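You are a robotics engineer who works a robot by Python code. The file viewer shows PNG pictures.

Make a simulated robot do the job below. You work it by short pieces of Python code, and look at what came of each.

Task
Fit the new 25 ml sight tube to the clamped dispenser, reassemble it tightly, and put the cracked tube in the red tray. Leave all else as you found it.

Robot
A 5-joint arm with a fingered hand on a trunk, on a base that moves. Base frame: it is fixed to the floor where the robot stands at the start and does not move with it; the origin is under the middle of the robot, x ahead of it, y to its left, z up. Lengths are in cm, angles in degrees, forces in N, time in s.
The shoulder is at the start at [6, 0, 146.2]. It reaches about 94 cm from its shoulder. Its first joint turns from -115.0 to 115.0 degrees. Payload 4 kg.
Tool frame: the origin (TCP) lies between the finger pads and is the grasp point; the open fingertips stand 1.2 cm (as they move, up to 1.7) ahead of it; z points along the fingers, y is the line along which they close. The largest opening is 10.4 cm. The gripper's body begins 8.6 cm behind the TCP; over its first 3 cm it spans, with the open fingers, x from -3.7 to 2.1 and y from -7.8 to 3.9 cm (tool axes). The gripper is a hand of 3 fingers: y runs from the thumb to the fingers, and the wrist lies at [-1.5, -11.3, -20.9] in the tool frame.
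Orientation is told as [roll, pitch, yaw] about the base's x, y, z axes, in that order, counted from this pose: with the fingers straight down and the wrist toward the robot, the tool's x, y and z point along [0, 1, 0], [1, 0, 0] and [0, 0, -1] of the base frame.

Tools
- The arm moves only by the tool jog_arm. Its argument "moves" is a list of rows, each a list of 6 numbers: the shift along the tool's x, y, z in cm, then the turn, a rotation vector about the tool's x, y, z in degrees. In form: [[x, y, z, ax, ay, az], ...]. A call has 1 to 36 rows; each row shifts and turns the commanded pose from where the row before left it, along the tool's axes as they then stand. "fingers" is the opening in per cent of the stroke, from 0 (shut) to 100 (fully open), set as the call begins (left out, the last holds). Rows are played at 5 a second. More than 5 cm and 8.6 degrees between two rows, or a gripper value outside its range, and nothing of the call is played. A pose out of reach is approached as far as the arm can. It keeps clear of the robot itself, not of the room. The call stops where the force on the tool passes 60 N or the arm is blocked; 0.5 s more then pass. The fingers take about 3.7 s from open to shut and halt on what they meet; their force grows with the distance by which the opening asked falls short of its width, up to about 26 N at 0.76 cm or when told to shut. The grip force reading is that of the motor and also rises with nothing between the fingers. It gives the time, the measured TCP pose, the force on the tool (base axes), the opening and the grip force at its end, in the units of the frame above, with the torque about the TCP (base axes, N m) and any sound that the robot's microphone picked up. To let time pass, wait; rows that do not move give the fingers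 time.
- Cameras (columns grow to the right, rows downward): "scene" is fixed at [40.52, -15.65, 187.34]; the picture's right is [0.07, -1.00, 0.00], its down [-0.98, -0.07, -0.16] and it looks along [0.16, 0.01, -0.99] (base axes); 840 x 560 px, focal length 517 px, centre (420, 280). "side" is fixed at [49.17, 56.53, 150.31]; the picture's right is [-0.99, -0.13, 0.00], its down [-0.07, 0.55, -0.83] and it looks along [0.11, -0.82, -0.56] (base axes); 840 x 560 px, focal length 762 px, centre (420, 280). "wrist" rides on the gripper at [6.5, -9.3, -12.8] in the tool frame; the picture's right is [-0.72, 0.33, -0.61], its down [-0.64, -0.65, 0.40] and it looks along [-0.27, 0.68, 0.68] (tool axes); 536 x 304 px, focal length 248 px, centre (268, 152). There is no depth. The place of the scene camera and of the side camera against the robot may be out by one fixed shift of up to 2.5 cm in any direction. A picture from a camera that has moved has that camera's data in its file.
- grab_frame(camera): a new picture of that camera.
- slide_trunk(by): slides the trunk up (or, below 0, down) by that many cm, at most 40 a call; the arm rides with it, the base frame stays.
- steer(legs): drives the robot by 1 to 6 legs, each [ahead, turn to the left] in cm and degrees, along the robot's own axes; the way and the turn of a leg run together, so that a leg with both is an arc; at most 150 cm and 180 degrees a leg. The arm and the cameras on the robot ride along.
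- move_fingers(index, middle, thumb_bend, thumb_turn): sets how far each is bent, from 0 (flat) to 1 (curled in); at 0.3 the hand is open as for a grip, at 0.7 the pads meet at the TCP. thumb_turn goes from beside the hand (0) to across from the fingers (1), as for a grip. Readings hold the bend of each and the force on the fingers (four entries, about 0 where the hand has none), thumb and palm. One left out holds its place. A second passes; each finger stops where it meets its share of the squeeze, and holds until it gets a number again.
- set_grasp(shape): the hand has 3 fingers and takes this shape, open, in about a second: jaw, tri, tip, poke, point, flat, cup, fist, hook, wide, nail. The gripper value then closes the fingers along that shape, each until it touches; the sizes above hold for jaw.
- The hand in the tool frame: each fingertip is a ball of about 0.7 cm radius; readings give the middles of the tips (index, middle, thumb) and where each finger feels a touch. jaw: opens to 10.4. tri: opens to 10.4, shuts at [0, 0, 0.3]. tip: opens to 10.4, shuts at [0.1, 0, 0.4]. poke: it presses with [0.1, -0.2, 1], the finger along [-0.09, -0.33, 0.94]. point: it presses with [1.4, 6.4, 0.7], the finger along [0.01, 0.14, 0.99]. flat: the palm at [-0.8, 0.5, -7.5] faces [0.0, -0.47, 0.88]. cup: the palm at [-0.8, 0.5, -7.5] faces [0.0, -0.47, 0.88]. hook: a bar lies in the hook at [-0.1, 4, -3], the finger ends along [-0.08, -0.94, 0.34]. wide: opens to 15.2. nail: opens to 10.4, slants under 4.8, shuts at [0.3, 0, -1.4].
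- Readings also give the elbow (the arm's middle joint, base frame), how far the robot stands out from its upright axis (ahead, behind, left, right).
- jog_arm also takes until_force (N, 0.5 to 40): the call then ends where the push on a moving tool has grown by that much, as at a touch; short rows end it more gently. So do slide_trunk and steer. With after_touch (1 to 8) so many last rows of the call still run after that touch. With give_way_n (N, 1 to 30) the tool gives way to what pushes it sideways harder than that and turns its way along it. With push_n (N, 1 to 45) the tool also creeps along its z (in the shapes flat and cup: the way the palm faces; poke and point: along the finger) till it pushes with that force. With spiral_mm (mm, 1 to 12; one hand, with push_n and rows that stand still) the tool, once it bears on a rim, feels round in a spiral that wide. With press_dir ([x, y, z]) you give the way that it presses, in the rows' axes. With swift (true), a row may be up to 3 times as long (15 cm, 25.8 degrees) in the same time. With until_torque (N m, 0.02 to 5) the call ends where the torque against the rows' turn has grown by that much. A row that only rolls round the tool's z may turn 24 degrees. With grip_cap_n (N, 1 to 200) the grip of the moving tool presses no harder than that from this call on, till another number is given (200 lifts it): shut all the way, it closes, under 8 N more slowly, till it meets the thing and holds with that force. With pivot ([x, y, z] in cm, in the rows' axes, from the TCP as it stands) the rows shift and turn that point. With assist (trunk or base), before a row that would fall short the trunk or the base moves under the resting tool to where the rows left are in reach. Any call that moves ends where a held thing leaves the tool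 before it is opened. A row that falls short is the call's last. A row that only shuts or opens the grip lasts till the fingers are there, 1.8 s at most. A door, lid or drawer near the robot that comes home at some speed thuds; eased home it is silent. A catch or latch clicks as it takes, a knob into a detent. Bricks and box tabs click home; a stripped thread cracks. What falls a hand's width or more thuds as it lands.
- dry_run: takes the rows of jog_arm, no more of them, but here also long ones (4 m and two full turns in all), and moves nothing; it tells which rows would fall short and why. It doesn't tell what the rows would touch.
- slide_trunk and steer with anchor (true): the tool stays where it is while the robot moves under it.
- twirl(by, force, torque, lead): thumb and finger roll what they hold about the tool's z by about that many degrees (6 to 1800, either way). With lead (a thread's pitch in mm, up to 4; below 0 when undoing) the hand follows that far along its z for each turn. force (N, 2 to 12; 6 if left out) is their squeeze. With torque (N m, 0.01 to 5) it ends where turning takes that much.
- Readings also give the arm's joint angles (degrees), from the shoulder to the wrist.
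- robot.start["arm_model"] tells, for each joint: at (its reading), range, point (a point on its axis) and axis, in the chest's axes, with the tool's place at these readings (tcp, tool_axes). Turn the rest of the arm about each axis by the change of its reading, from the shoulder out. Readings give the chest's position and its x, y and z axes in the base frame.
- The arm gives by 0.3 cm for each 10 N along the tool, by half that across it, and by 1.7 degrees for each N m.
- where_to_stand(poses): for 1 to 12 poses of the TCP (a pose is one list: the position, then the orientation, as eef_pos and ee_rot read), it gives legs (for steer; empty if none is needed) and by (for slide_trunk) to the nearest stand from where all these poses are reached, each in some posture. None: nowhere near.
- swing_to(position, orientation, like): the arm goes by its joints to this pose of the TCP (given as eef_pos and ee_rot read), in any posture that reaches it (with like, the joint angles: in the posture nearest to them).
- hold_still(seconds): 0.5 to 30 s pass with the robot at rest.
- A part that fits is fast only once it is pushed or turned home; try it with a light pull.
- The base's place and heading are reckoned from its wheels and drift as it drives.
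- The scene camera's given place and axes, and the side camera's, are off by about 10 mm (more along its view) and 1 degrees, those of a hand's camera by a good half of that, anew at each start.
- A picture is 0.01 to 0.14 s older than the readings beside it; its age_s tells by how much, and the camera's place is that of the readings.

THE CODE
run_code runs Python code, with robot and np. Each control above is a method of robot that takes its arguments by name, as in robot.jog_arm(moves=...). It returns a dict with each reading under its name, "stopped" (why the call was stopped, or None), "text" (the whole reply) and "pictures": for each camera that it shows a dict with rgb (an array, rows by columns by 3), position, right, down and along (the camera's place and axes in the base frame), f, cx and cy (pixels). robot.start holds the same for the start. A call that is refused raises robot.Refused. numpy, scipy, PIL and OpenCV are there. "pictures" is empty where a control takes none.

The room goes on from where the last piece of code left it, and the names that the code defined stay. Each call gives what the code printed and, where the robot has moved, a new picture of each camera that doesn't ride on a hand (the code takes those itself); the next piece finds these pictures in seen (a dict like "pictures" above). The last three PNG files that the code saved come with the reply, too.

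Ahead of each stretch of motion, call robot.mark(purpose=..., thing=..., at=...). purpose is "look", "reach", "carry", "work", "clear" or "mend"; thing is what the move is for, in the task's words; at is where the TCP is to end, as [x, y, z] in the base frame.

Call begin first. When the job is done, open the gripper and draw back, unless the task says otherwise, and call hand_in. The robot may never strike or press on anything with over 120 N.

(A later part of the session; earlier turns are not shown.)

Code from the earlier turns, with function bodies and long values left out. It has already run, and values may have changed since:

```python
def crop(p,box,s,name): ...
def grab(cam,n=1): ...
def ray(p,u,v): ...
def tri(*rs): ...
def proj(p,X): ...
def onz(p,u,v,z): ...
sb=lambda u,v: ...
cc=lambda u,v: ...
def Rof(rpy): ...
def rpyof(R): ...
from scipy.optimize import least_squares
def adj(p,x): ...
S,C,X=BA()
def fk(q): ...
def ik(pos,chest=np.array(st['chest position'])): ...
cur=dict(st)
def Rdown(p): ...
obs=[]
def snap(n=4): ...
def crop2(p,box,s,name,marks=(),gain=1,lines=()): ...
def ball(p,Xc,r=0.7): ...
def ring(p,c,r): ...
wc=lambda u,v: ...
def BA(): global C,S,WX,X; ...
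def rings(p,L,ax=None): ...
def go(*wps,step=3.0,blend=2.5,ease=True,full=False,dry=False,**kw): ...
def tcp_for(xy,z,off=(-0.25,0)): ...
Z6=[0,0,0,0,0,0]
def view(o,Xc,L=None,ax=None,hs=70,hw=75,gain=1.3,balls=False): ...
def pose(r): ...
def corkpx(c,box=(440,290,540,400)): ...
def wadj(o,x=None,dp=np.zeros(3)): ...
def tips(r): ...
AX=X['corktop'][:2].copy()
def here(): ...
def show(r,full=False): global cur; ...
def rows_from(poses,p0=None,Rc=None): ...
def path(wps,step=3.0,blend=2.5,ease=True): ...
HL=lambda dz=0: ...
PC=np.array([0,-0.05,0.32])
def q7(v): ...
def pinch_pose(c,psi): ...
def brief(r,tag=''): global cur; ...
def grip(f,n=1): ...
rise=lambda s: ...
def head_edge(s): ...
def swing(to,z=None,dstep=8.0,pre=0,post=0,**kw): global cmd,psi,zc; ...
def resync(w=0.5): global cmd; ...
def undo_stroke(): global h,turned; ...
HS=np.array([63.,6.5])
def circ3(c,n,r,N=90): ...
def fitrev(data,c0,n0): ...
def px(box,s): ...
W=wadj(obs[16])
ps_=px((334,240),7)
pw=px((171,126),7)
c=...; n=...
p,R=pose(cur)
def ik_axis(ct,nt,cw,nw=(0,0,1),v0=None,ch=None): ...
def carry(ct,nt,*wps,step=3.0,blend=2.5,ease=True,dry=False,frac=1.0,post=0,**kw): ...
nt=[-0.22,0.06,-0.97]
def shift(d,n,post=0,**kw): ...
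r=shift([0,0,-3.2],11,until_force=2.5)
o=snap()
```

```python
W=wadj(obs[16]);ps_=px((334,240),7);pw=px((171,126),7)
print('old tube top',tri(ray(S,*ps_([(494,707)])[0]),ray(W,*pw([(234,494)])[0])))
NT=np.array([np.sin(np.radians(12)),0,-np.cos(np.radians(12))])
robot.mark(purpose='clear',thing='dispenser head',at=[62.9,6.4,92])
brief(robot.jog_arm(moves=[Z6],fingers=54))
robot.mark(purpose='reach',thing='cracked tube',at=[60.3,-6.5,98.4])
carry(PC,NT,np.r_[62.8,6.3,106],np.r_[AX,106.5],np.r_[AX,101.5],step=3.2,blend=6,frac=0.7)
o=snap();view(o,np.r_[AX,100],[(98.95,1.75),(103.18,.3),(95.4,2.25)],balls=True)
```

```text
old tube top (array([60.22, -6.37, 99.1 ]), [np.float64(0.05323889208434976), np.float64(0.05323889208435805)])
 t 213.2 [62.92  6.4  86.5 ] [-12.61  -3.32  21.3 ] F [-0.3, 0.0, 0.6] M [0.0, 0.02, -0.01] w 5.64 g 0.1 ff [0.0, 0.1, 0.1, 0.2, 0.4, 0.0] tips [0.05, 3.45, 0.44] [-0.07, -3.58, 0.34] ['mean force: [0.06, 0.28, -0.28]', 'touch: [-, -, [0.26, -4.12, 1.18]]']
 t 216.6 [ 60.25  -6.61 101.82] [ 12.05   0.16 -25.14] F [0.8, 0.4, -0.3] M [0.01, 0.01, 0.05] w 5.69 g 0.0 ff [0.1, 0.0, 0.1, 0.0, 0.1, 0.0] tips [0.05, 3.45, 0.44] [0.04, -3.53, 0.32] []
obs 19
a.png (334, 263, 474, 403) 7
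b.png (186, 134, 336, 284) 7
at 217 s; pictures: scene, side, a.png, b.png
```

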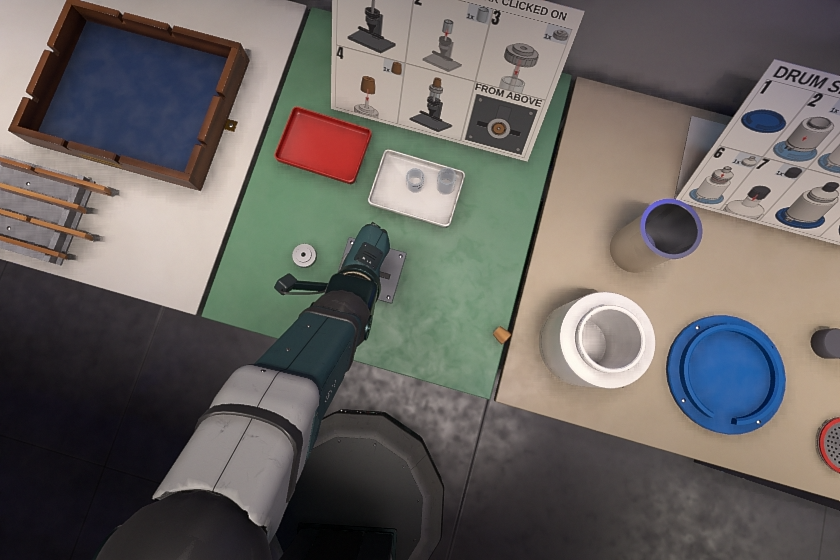

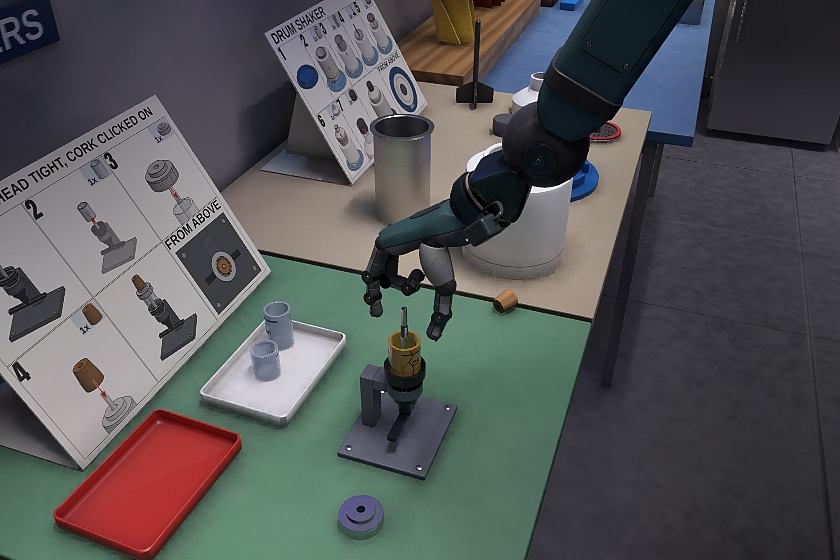

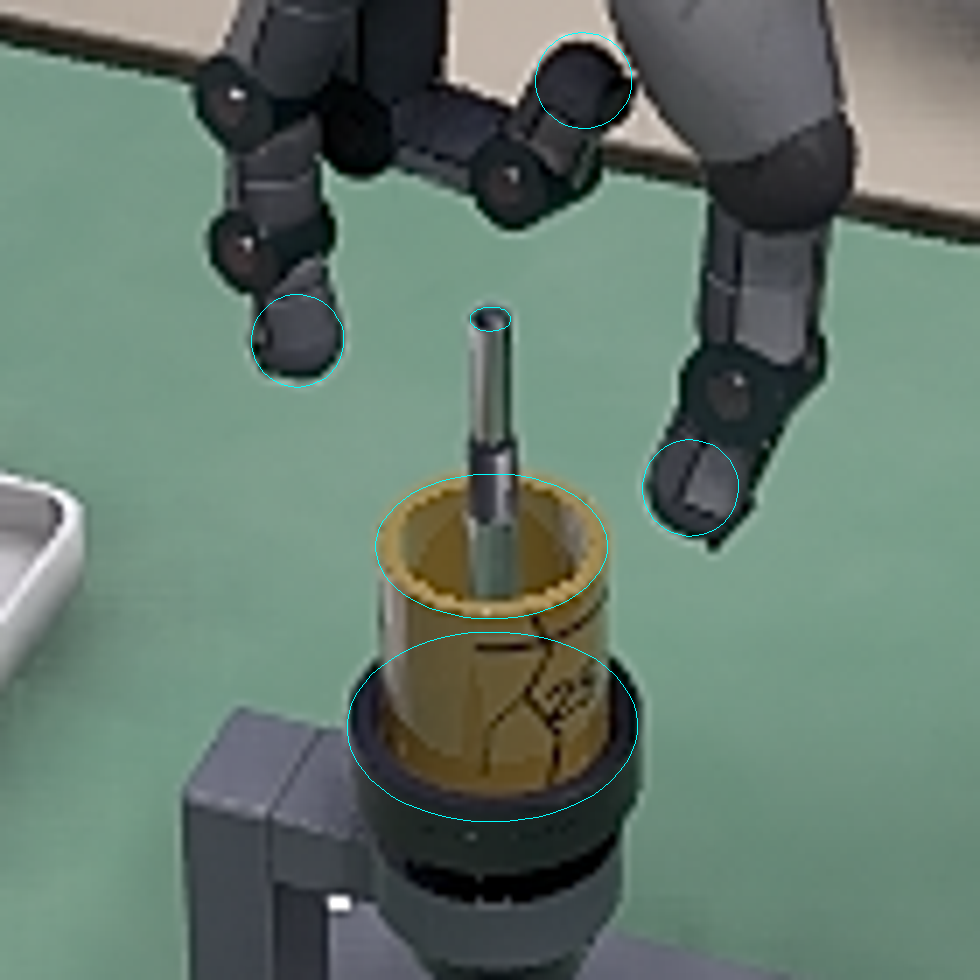

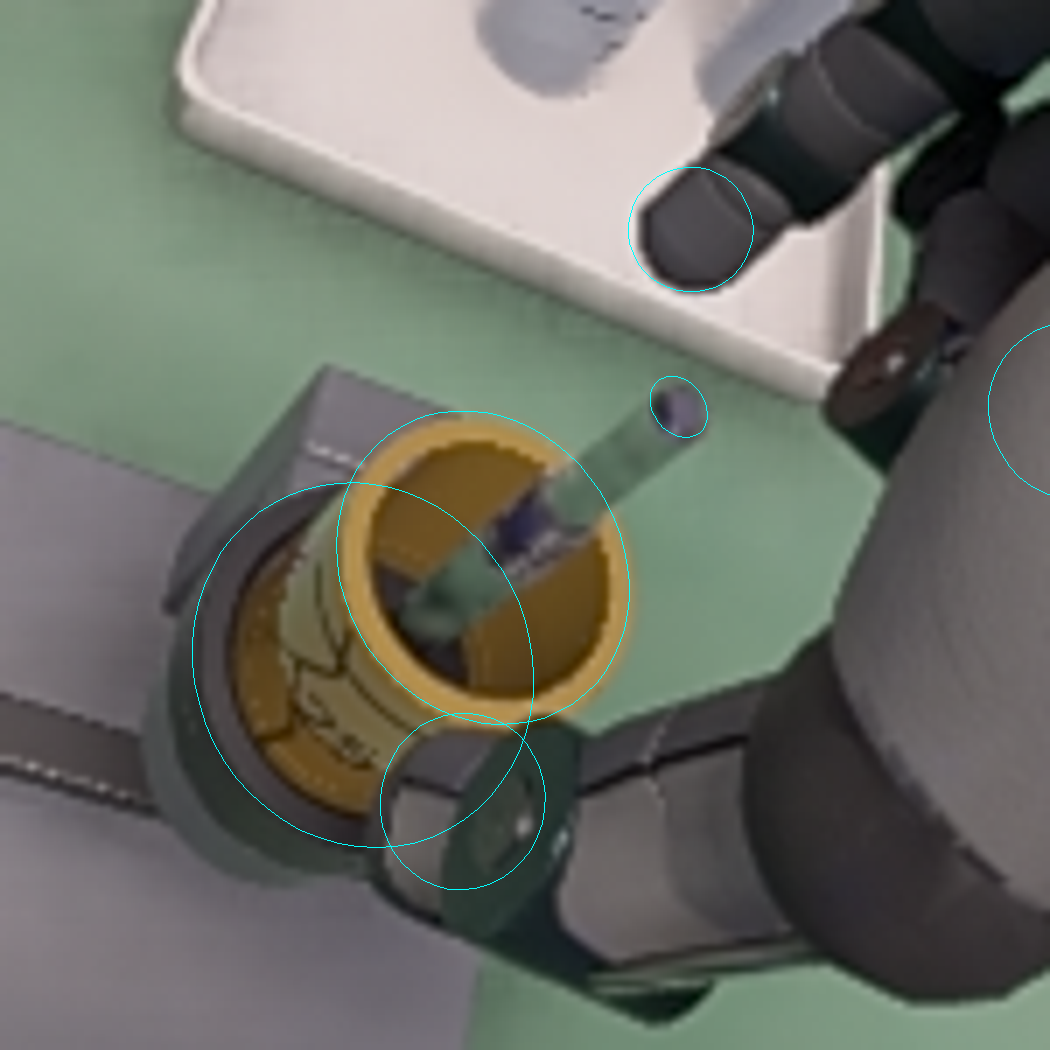

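```python
carry(PC,NT,np.r_[AX+[-0.03,0],98.0],step=1.2,fingers=44,until_force=4)
grip(5,2)
o=snap();view(o,np.r_[AX,99],[(98.97,1.75),(103.18,.3),(95.4,2.25)],balls=True)
```

```text
t 218.4 [60.28 -6.52 98.31] [ 12.02   0.26 -25.04] F [0.0, -0.9, 0.1] M [0.02, 0.0, 0.02] w 4.56 g 0.1 ff [0.0, 0.0, 0.0, 0.1, 0.0, 0.0] tips [0.06, 3.01, 0.41] [0.03, -3.03, 0.3] []
grip t 220.1 [60.25 -6.61 98.39] [ 12.04   0.16 -25.14] F [0.2, -0.1, 0.6] M [-0.03, 0.03, 0.0] w 3.12 g 5.1 ff [4.6, 0.0, 0.0, 0.0, 4.6, 0.0] tips [0.0, 2.09, 0.39] [0.05, -2.25, 0.31] ['mean force: [-0.03, 0.09, -0.26]', 'touch: [[0.16, 1.59, 0.35], -, [0.07, -1.74, 0.28]]']
obs 20
a.png (334, 270, 474, 410) 7
b.png (202, 121, 352, 271) 7
at 220 s; pictures: scene, side, a.png, b.png
```

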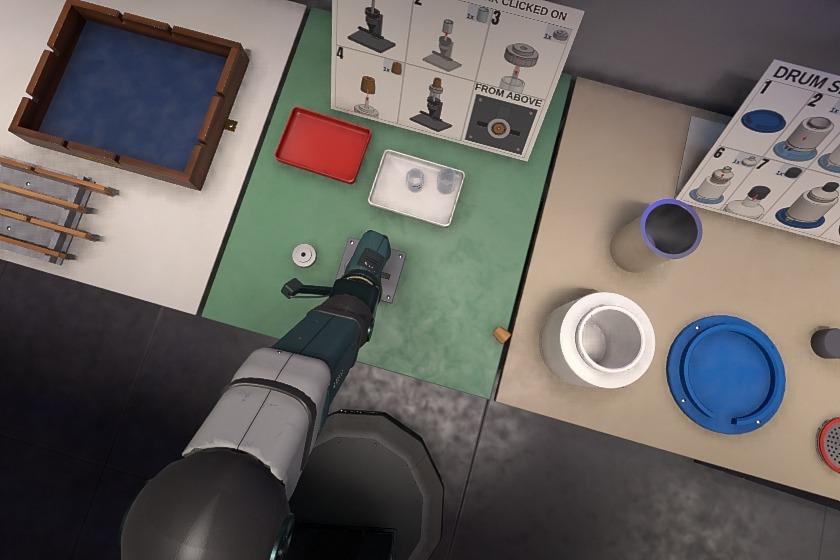

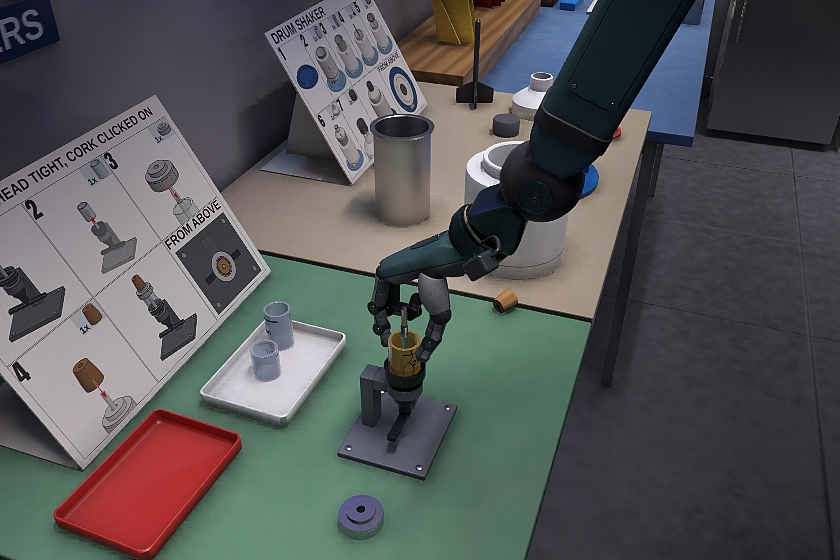

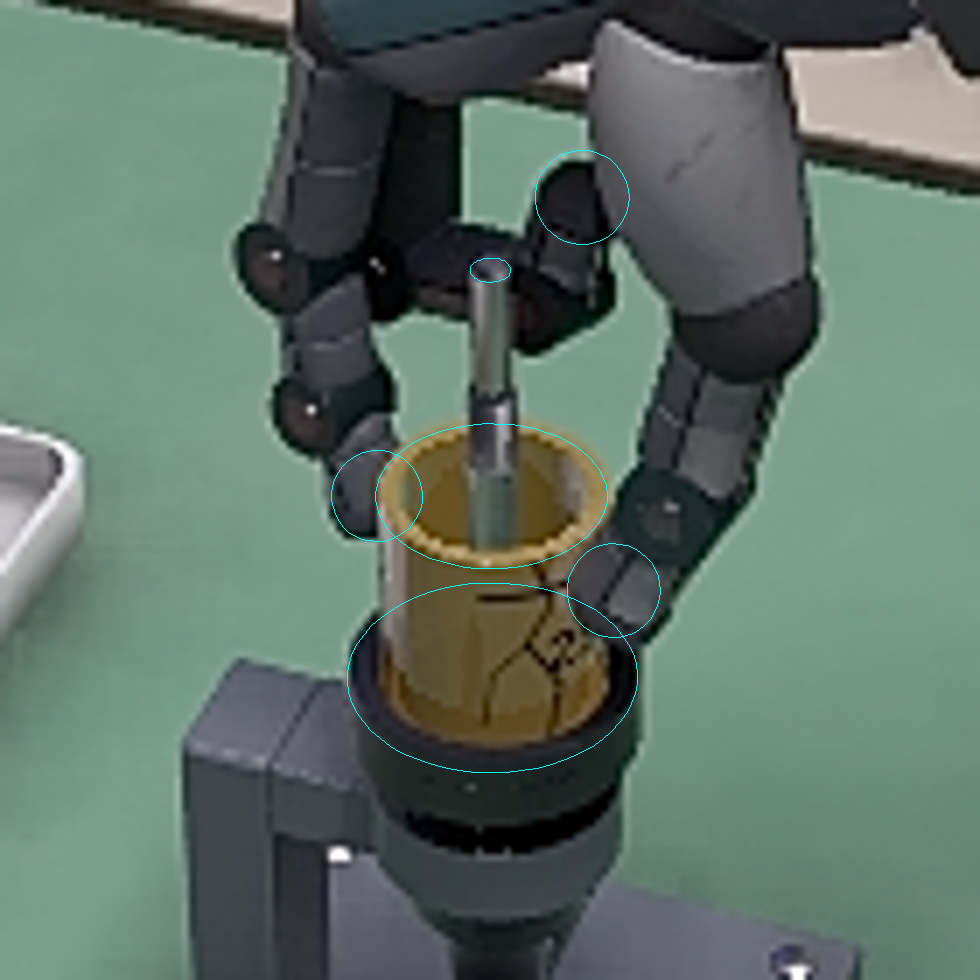

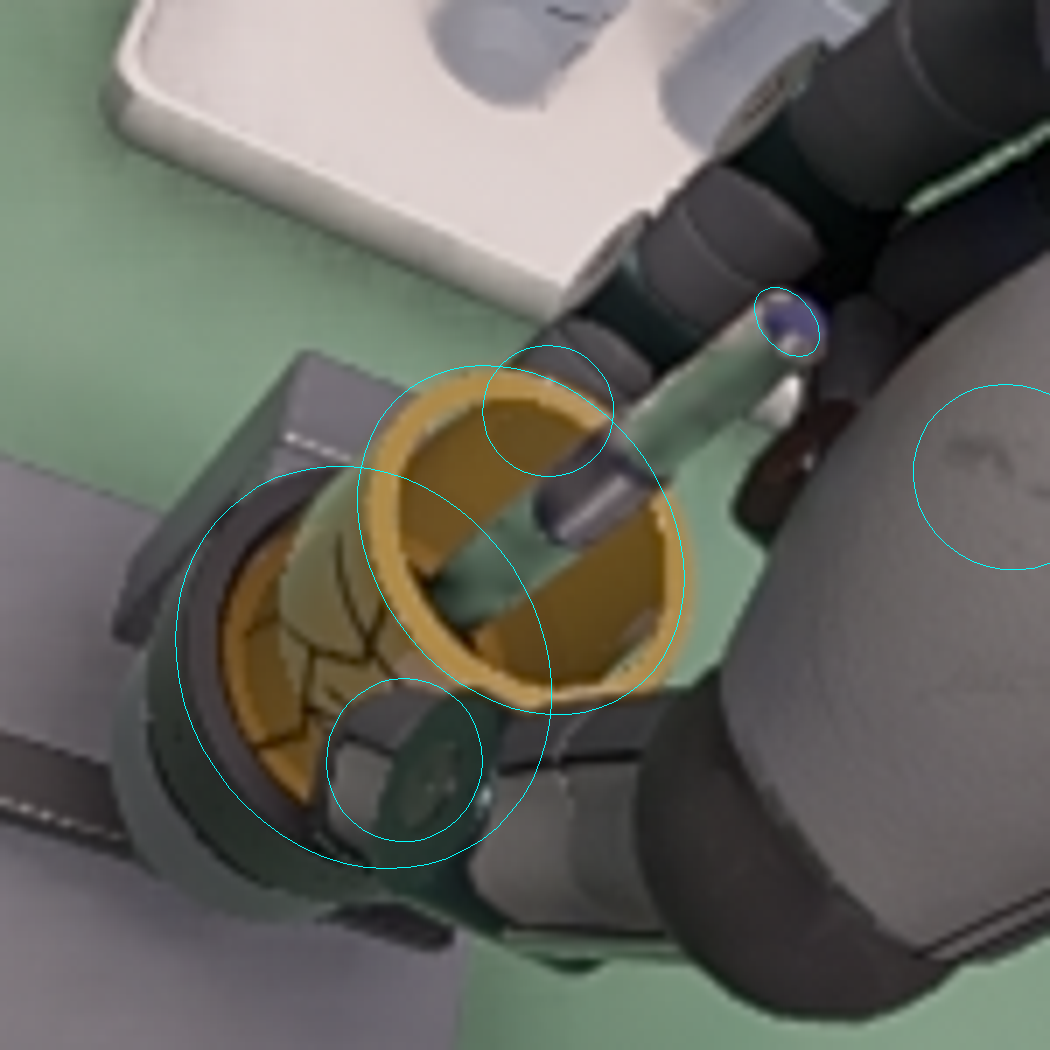

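```python
RT=np.array([83.5,4.5])
robot.mark(purpose='carry',thing='cracked tube',at=[83.5,4.5,90.5])
carry(PC,NT,np.r_[AX,109.3],step=1.8)
o=snap();zt_=(here()+pose(cur)[1]@PC)[2]+0.95;view(o,np.r_[AX,105],[(zt_,1.75),(zt_-4,1.75),(zt_-5.6,1.75)])
crop2(o['s'],(365,300,445,410),9,'c.png',gain=1.8)
carry(PC,NT,np.r_[RT,108],np.r_[RT,88],blend=10,dry=True)
```

```text
t 222.4 [ 60.23  -6.52 109.54] [ 11.89   0.02 -24.8 ] F [0.3, 0.4, 1.1] M [0.01, -0.02, 0.02] w 3.07 g 5.5 ff [4.6, 0.0, 0.1, 0.1, 4.5, 0.0] tips [0.03, 2.25, 0.36] [0.05, -2.25, 0.31] ['touch: [[0.07, 1.69, 0.44], -, [0.02, -1.68, 0.39]]']
obs 21
a.png (333, 224, 473, 364) 7
b.png (173, 145, 323, 295) 7
[-1.39 87.1  38.22 16.04 19.45] 1.1537048835915842 every row is in reach
fingertips at the last pose, as now bent (base frame): [[85.8, 4.0, 88.0], [82.9, 2.6, 93.8], [81.4, 5.1, 88.1]]
at 222 s; pictures: scene, side, a.png, b.png, c.png
```

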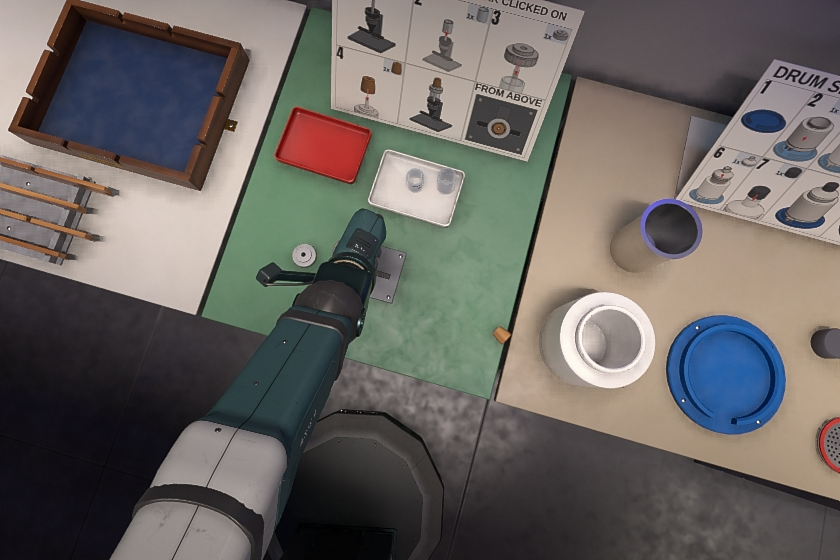

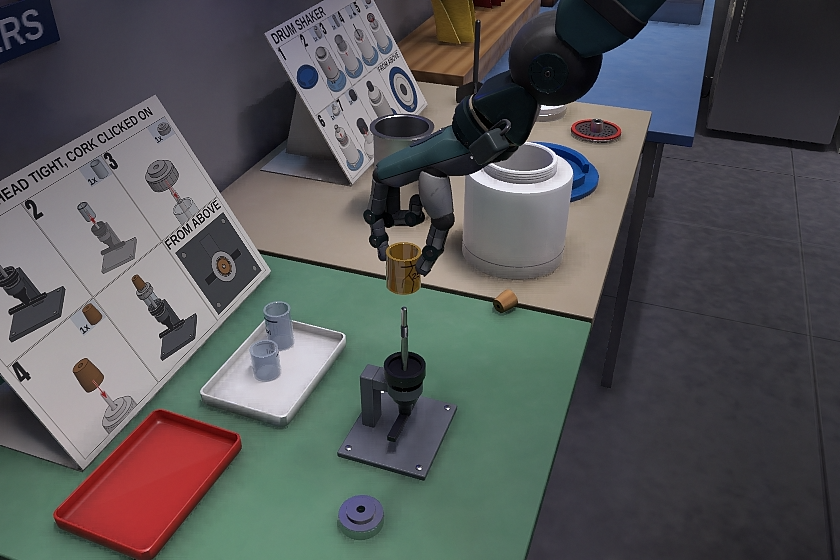

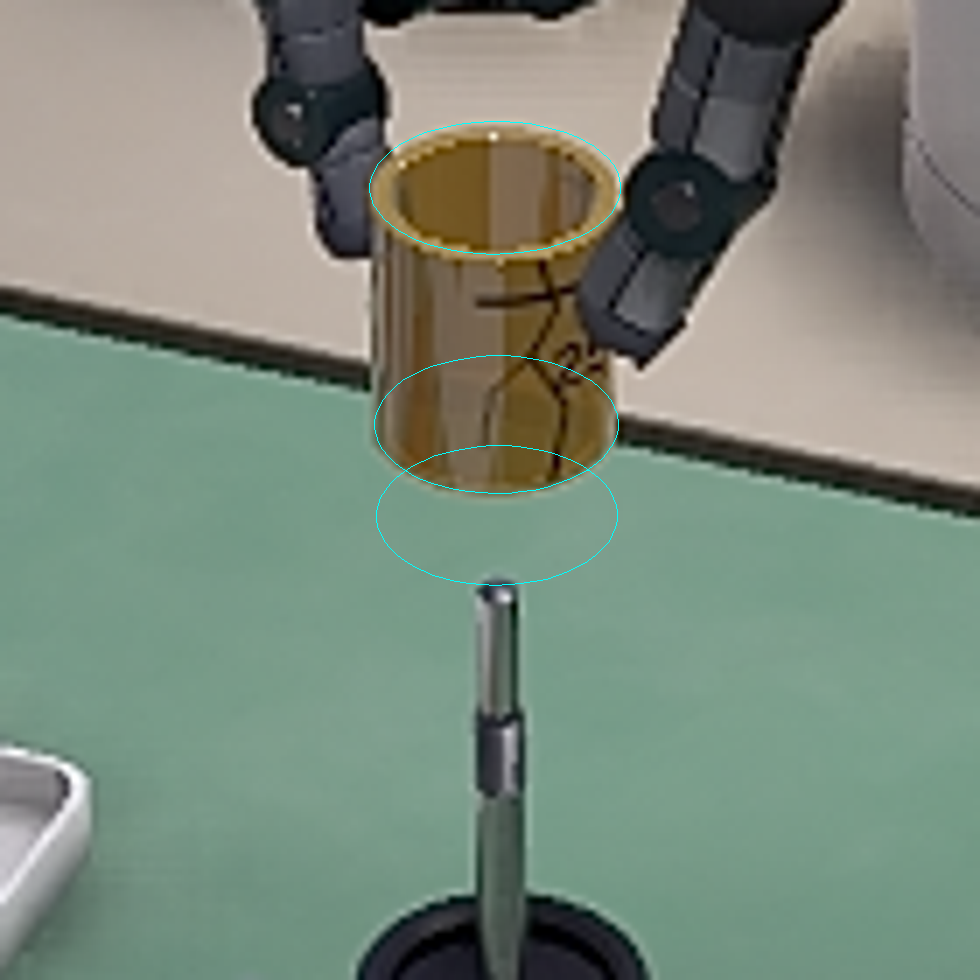

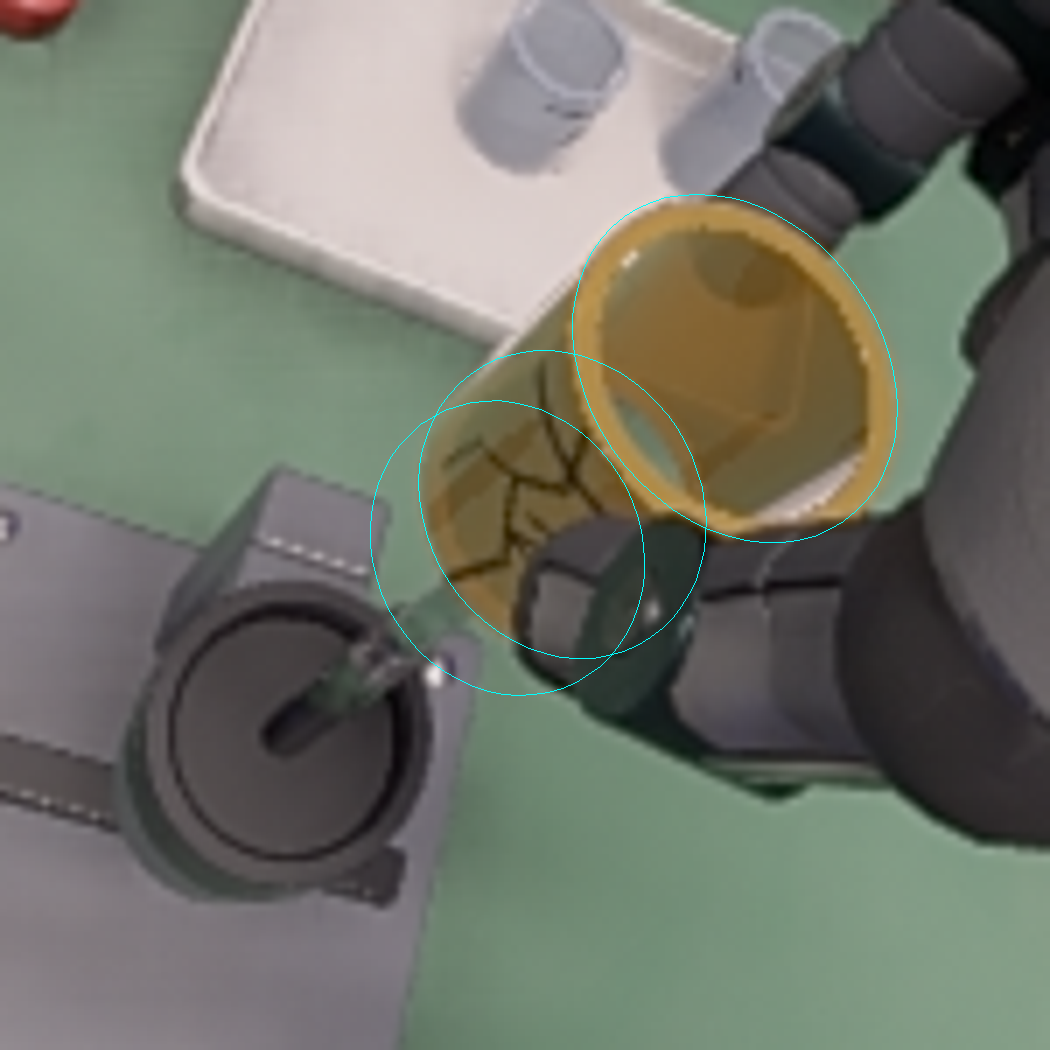

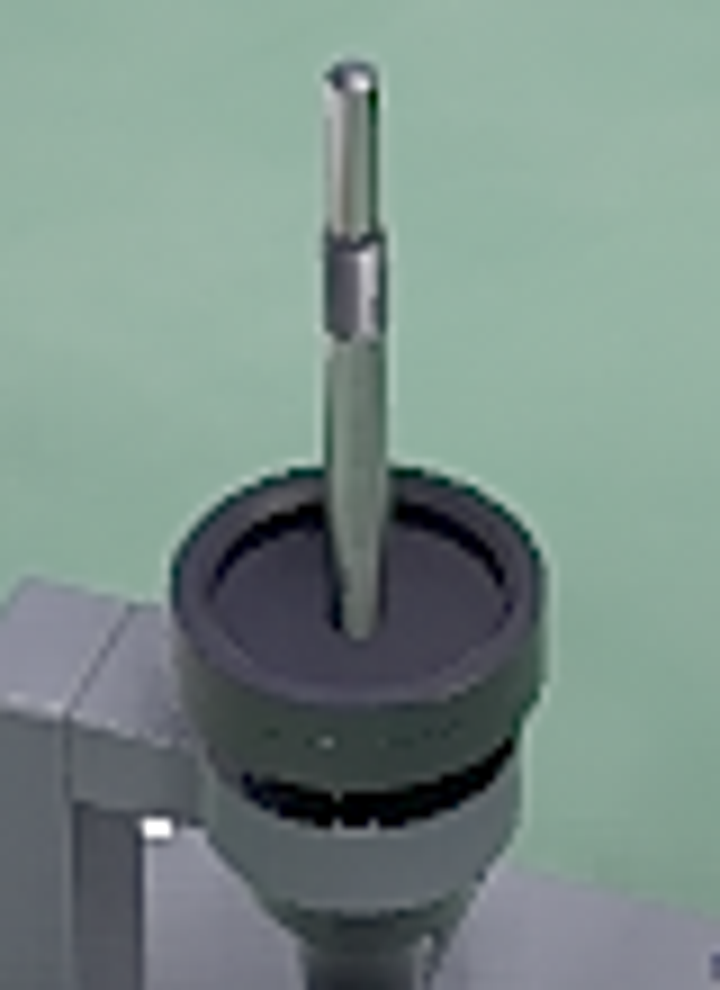

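```python
carry(PC,NT,np.r_[RT+[-2,-1],106],np.r_[RT,90.2],blend=12,step=3.2)
shift([0,0,-2.4],8,until_force=2.0)
o=snap();zt_=(here()+pose(cur)[1]@PC)[2]+0.95;view(o,np.r_[RT,88],[(zt_,1.75),(zt_-4,1.75)],ax=RT)
```

```text
t 226.0 [83.56  4.44 90.49] [ 12.1   -0.03 -14.14] F [0.9, 0.2, 0.4] M [-0.06, -0.02, -0.02] w 3.07 g 4.9 ff [4.6, 0.0, 0.1, 0.1, 4.8, 0.0] tips [0.03, 2.25, 0.36] [0.05, -2.25, 0.31] ['touch: [[0.17, 1.66, 0.28], -, [0.0, -1.7, 0.24]]']
 t 228.2 [83.65  4.44 88.72] [ 12.13  -0.14 -14.14] F [0.6, -0.3, 0.4] M [-0.01, 0.02, -0.03] w 3.17 g 4.9 ff [4.6, 0.0, 0.1, 0.0, 4.5, 0.0] tips [0.03, 2.25, 0.36] [0.12, -2.33, 0.28] ['touch: [[0.02, 1.66, 0.34], -, [0.0, -1.7, 0.27]]', "stopped in row 8: the force on the tool changed by as much as was asked; the commanded pose now lies on the row's line, as far along as the tool got"]
obs 22
a.png (100, 398, 240, 538) 7
b.png (193, 130, 343, 280) 7
at 228 s; pictures: scene, side, a.png, b.png
```

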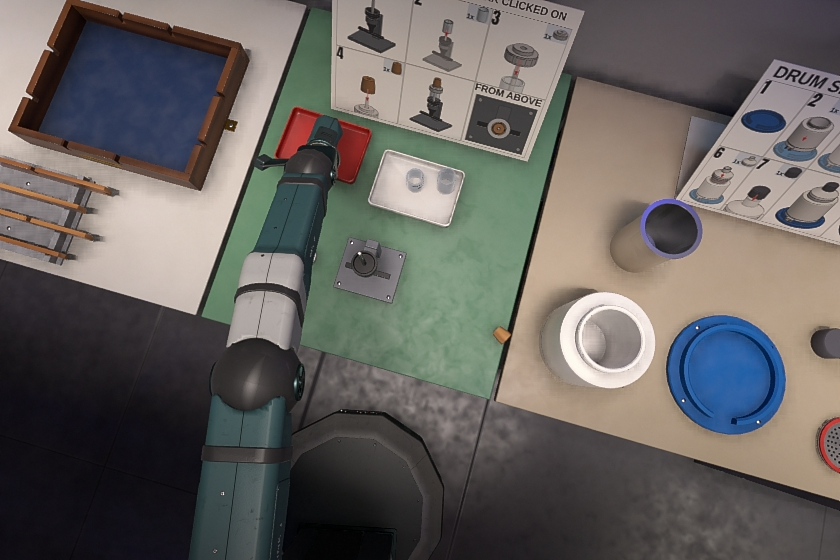

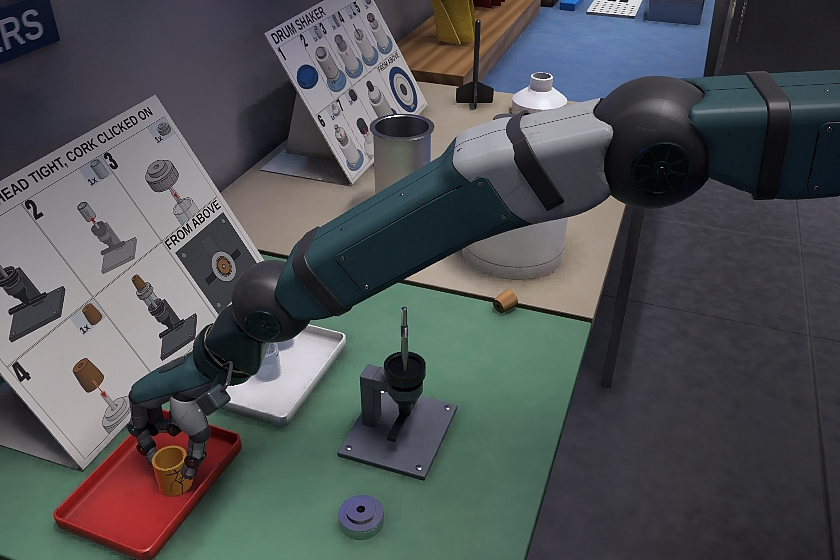

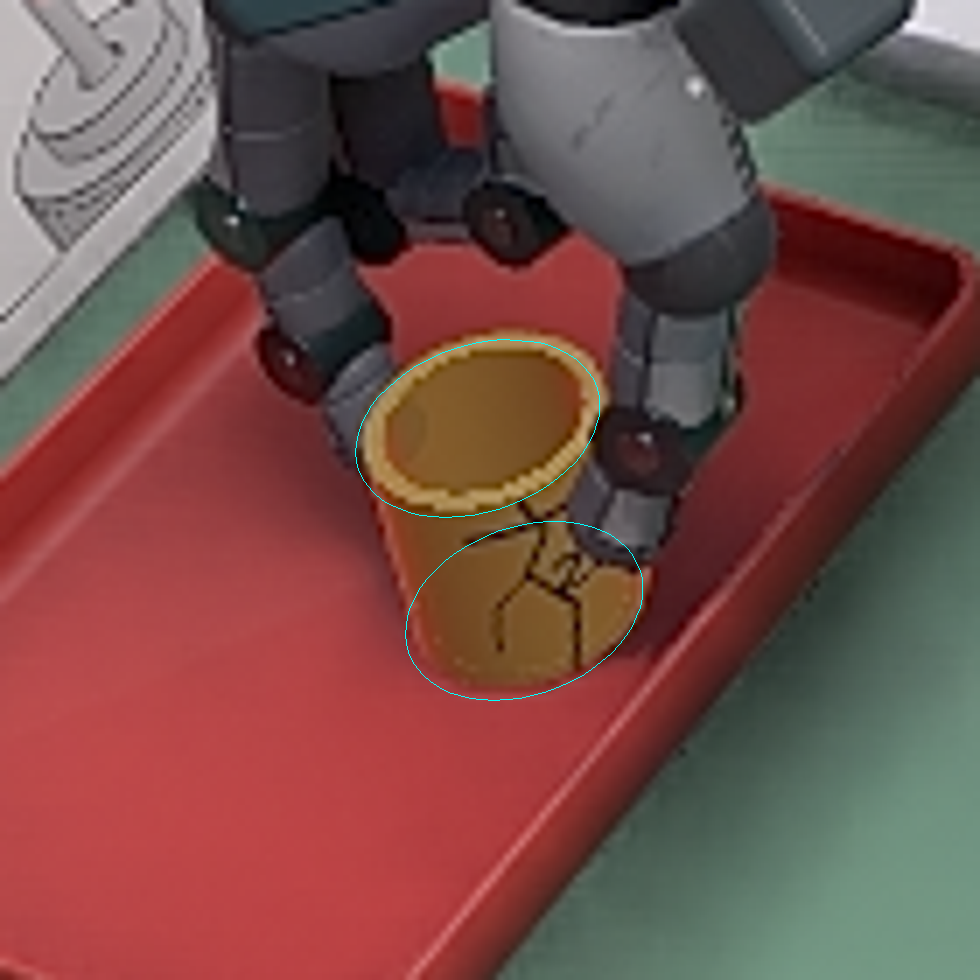

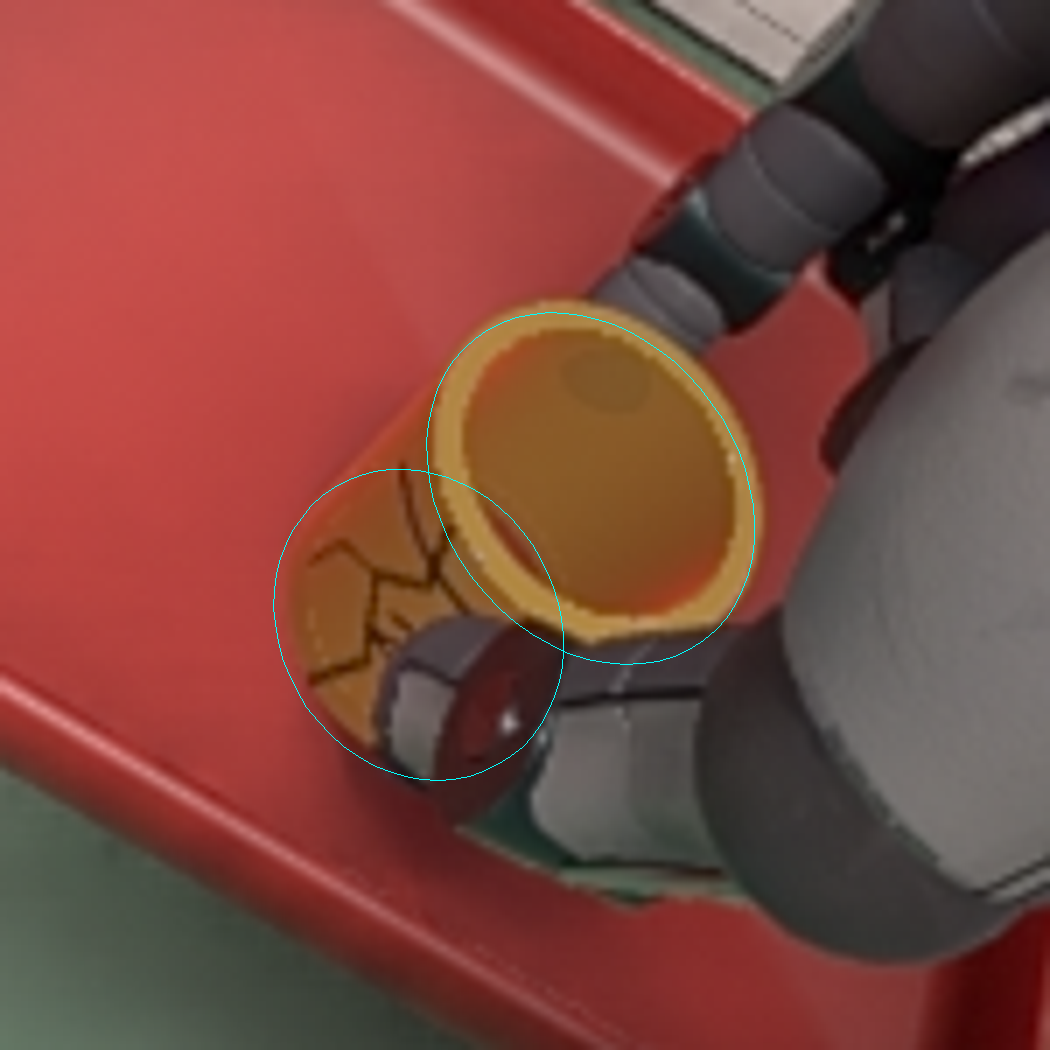

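```python
robot.mark(purpose='clear',thing='cracked tube',at=[83.5,4.4,93])
brief(robot.jog_arm(moves=[Z6],fingers=52))
NW=X['short'][:2].copy()
robot.mark(purpose='reach',thing='new 25 ml sight tube',at=[79.1,-14.5,88.7])
carry(PC,NT,np.r_[RT,95],np.r_[NW,96],np.r_[NW,92.5],blend=3.5,step=3)
o=snap(6);view(o,np.r_[NW,88],[(89.35,1.75),(85.35,1.75)],ax=NW,hs=50,hw=50)
u,v=proj(wadj(o),np.r_[NW,87.5]).astype(int);crop2(o['w'],(u-40,v-40,u+40,v+40),12,'c.png')
```

```text
t 229.6 [83.58  4.44 88.72] [ 12.13  -0.13 -14.14] F [-0.1, 0.3, -0.1] M [-0.03, 0.01, -0.01] w 5.4 g 0.0 ff [0.0, 0.0, 0.0, 0.0, 0.0, 0.0] tips [0.03, 3.41, 0.37] [-0.01, -3.47, 0.32] ['mean force: [0.19, 0.01, 0.71]']
 t 232.5 [ 79.23 -14.47  92.83] [ 11.92  -0.08 -28.4 ] F [0.0, -0.4, 0.1] M [-0.01, -0.01, -0.01] w 5.41 g 0.0 ff [0.0, 0.0, 0.1, 0.0, 0.0, 0.1] tips [0.03, 3.41, 0.37] [-0.01, -3.47, 0.32] []
obs 23
a.png (214, 307, 314, 407) 10
b.png (196, 174, 296, 274) 10
at 233 s; pictures: scene, side, a.png, b.png, c.png
```

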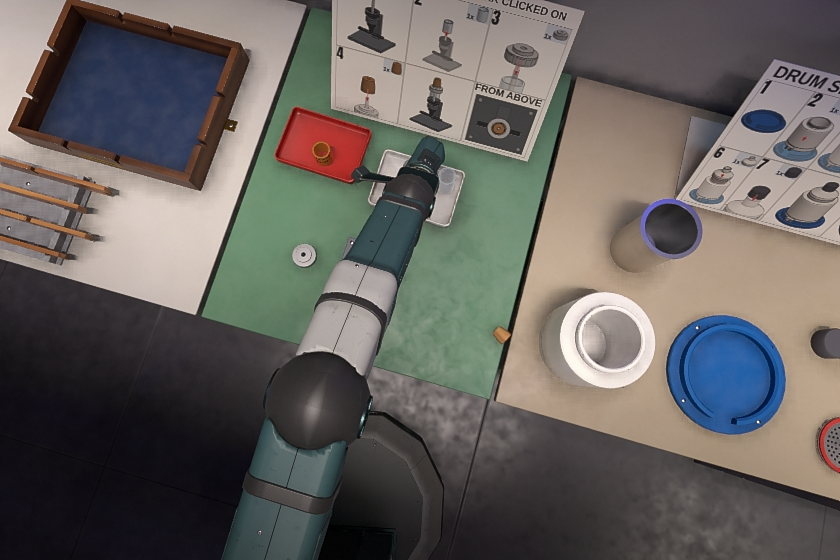

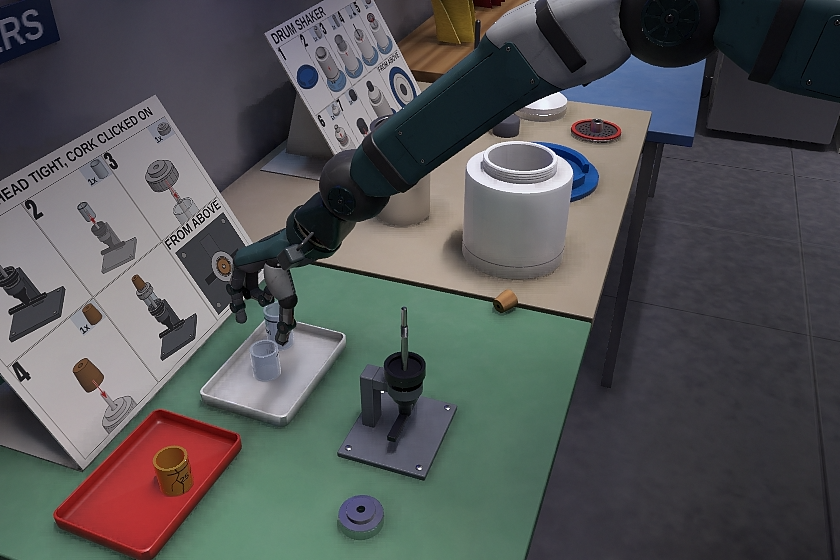

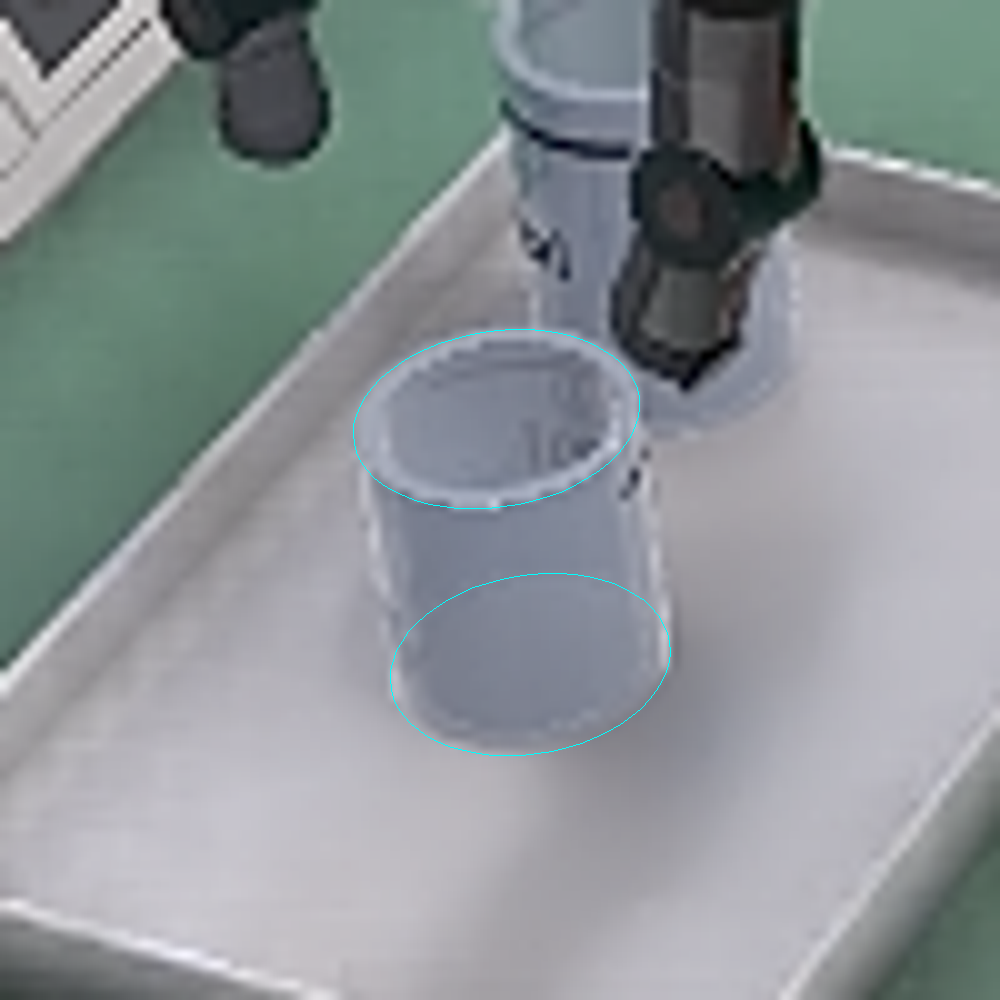

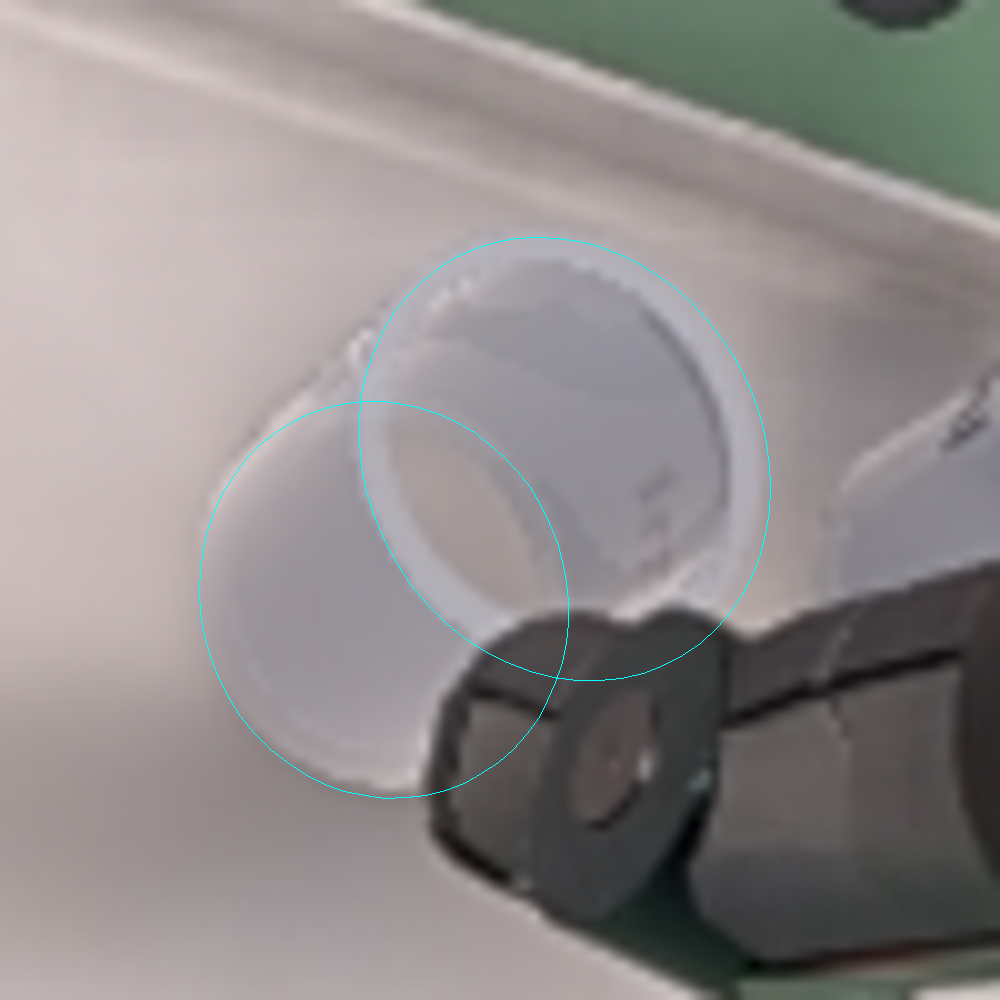

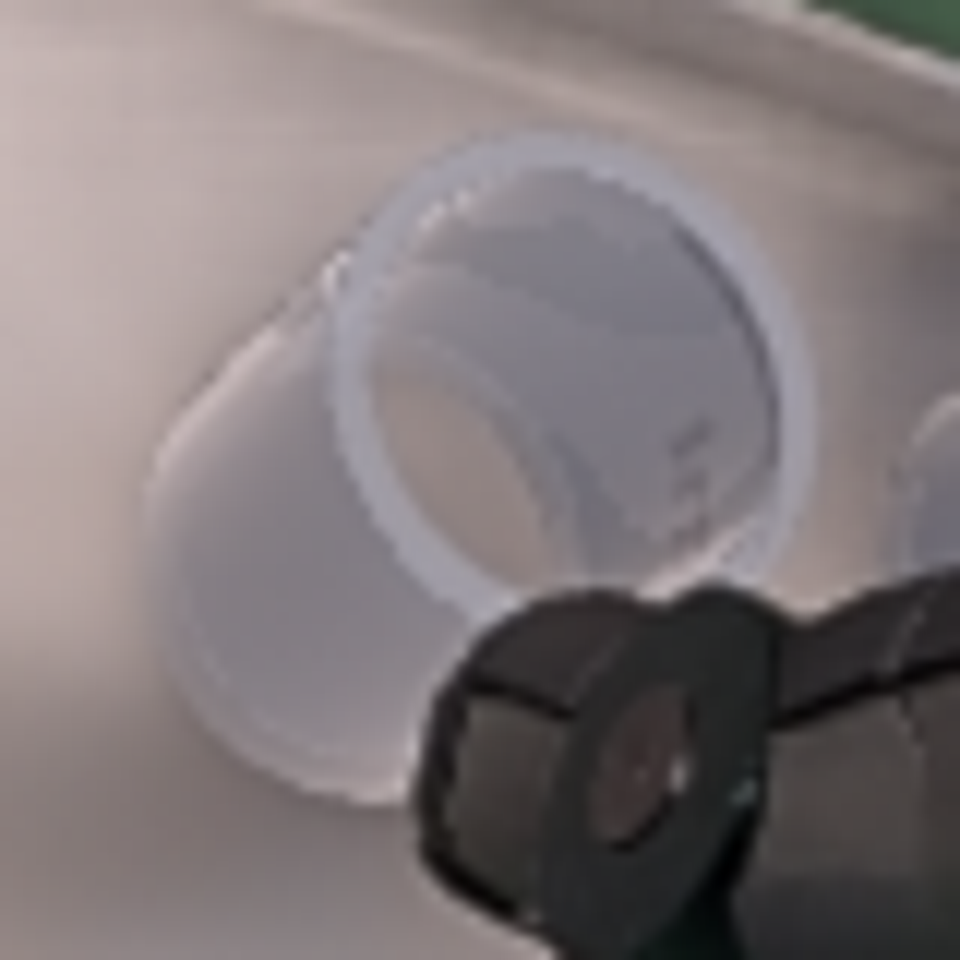

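```python
carry(PC,NT,np.r_[NW,88.4],step=1.3,fingers=44,until_force=4)
r=grip(5,2)
assert 2.8<r['width']<3.5
robot.mark(purpose='carry',thing='new 25 ml sight tube',at=[60.3,-6.55,98.35])
carry(PC,NT,np.r_[NW,109],np.r_[AX,109.3],np.r_[AX,107.2],blend=9,step=3.2)
o=snap();zt_=(here()+pose(cur)[1]@PC)[2]+0.95;view(o,np.r_[AX,105],[(zt_,1.75),(zt_-4,1.75)])
```

```text
t 234.7 [ 79.03 -14.55  88.69] [ 11.92  -0.08 -28.5 ] F [0.4, -0.7, 0.6] M [-0.02, 0.03, -0.01] w 4.65 g 0.0 ff [0.0, 0.0, 0.0, 0.0, 0.0, 0.0] tips [-0.07, 3.04, 0.37] [0.01, -3.15, 0.34] []
grip t 236.0 [ 79.09 -14.57  88.77] [ 11.95  -0.19 -28.5 ] F [0.6, -1.0, -0.3] M [-0.01, -0.03, 0.02] w 2.92 g 3.1 ff [3.2, 0.0, 0.0, 0.0, 3.2, 0.0] tips [0.02, 2.26, 0.45] [0.05, -2.29, 0.22] ['mean force: [0.16, -0.08, 0.18]', 'touch: [[0.14, 1.65, 0.36], -, [0.06, -1.64, 0.31]]']
 t 239.9 [ 60.29  -6.42 107.52] [ 12.11   0.17 -25.02] F [0.0, 0.5, -0.3] M [0.03, -0.01, -0.03] w 2.86 g 5.0 ff [4.7, 0.0, 0.0, 0.1, 4.7, 0.0] tips [0.06, 2.04, 0.39] [-0.13, -2.41, 0.28] ['touch: [[0.07, 1.59, 0.41], -, [0.09, -1.79, 0.26]]']
obs 24
a.png (333, 224, 473, 364) 7
b.png (185, 138, 335, 288) 7
at 240 s; pictures: scene, side, a.png, b.png
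```

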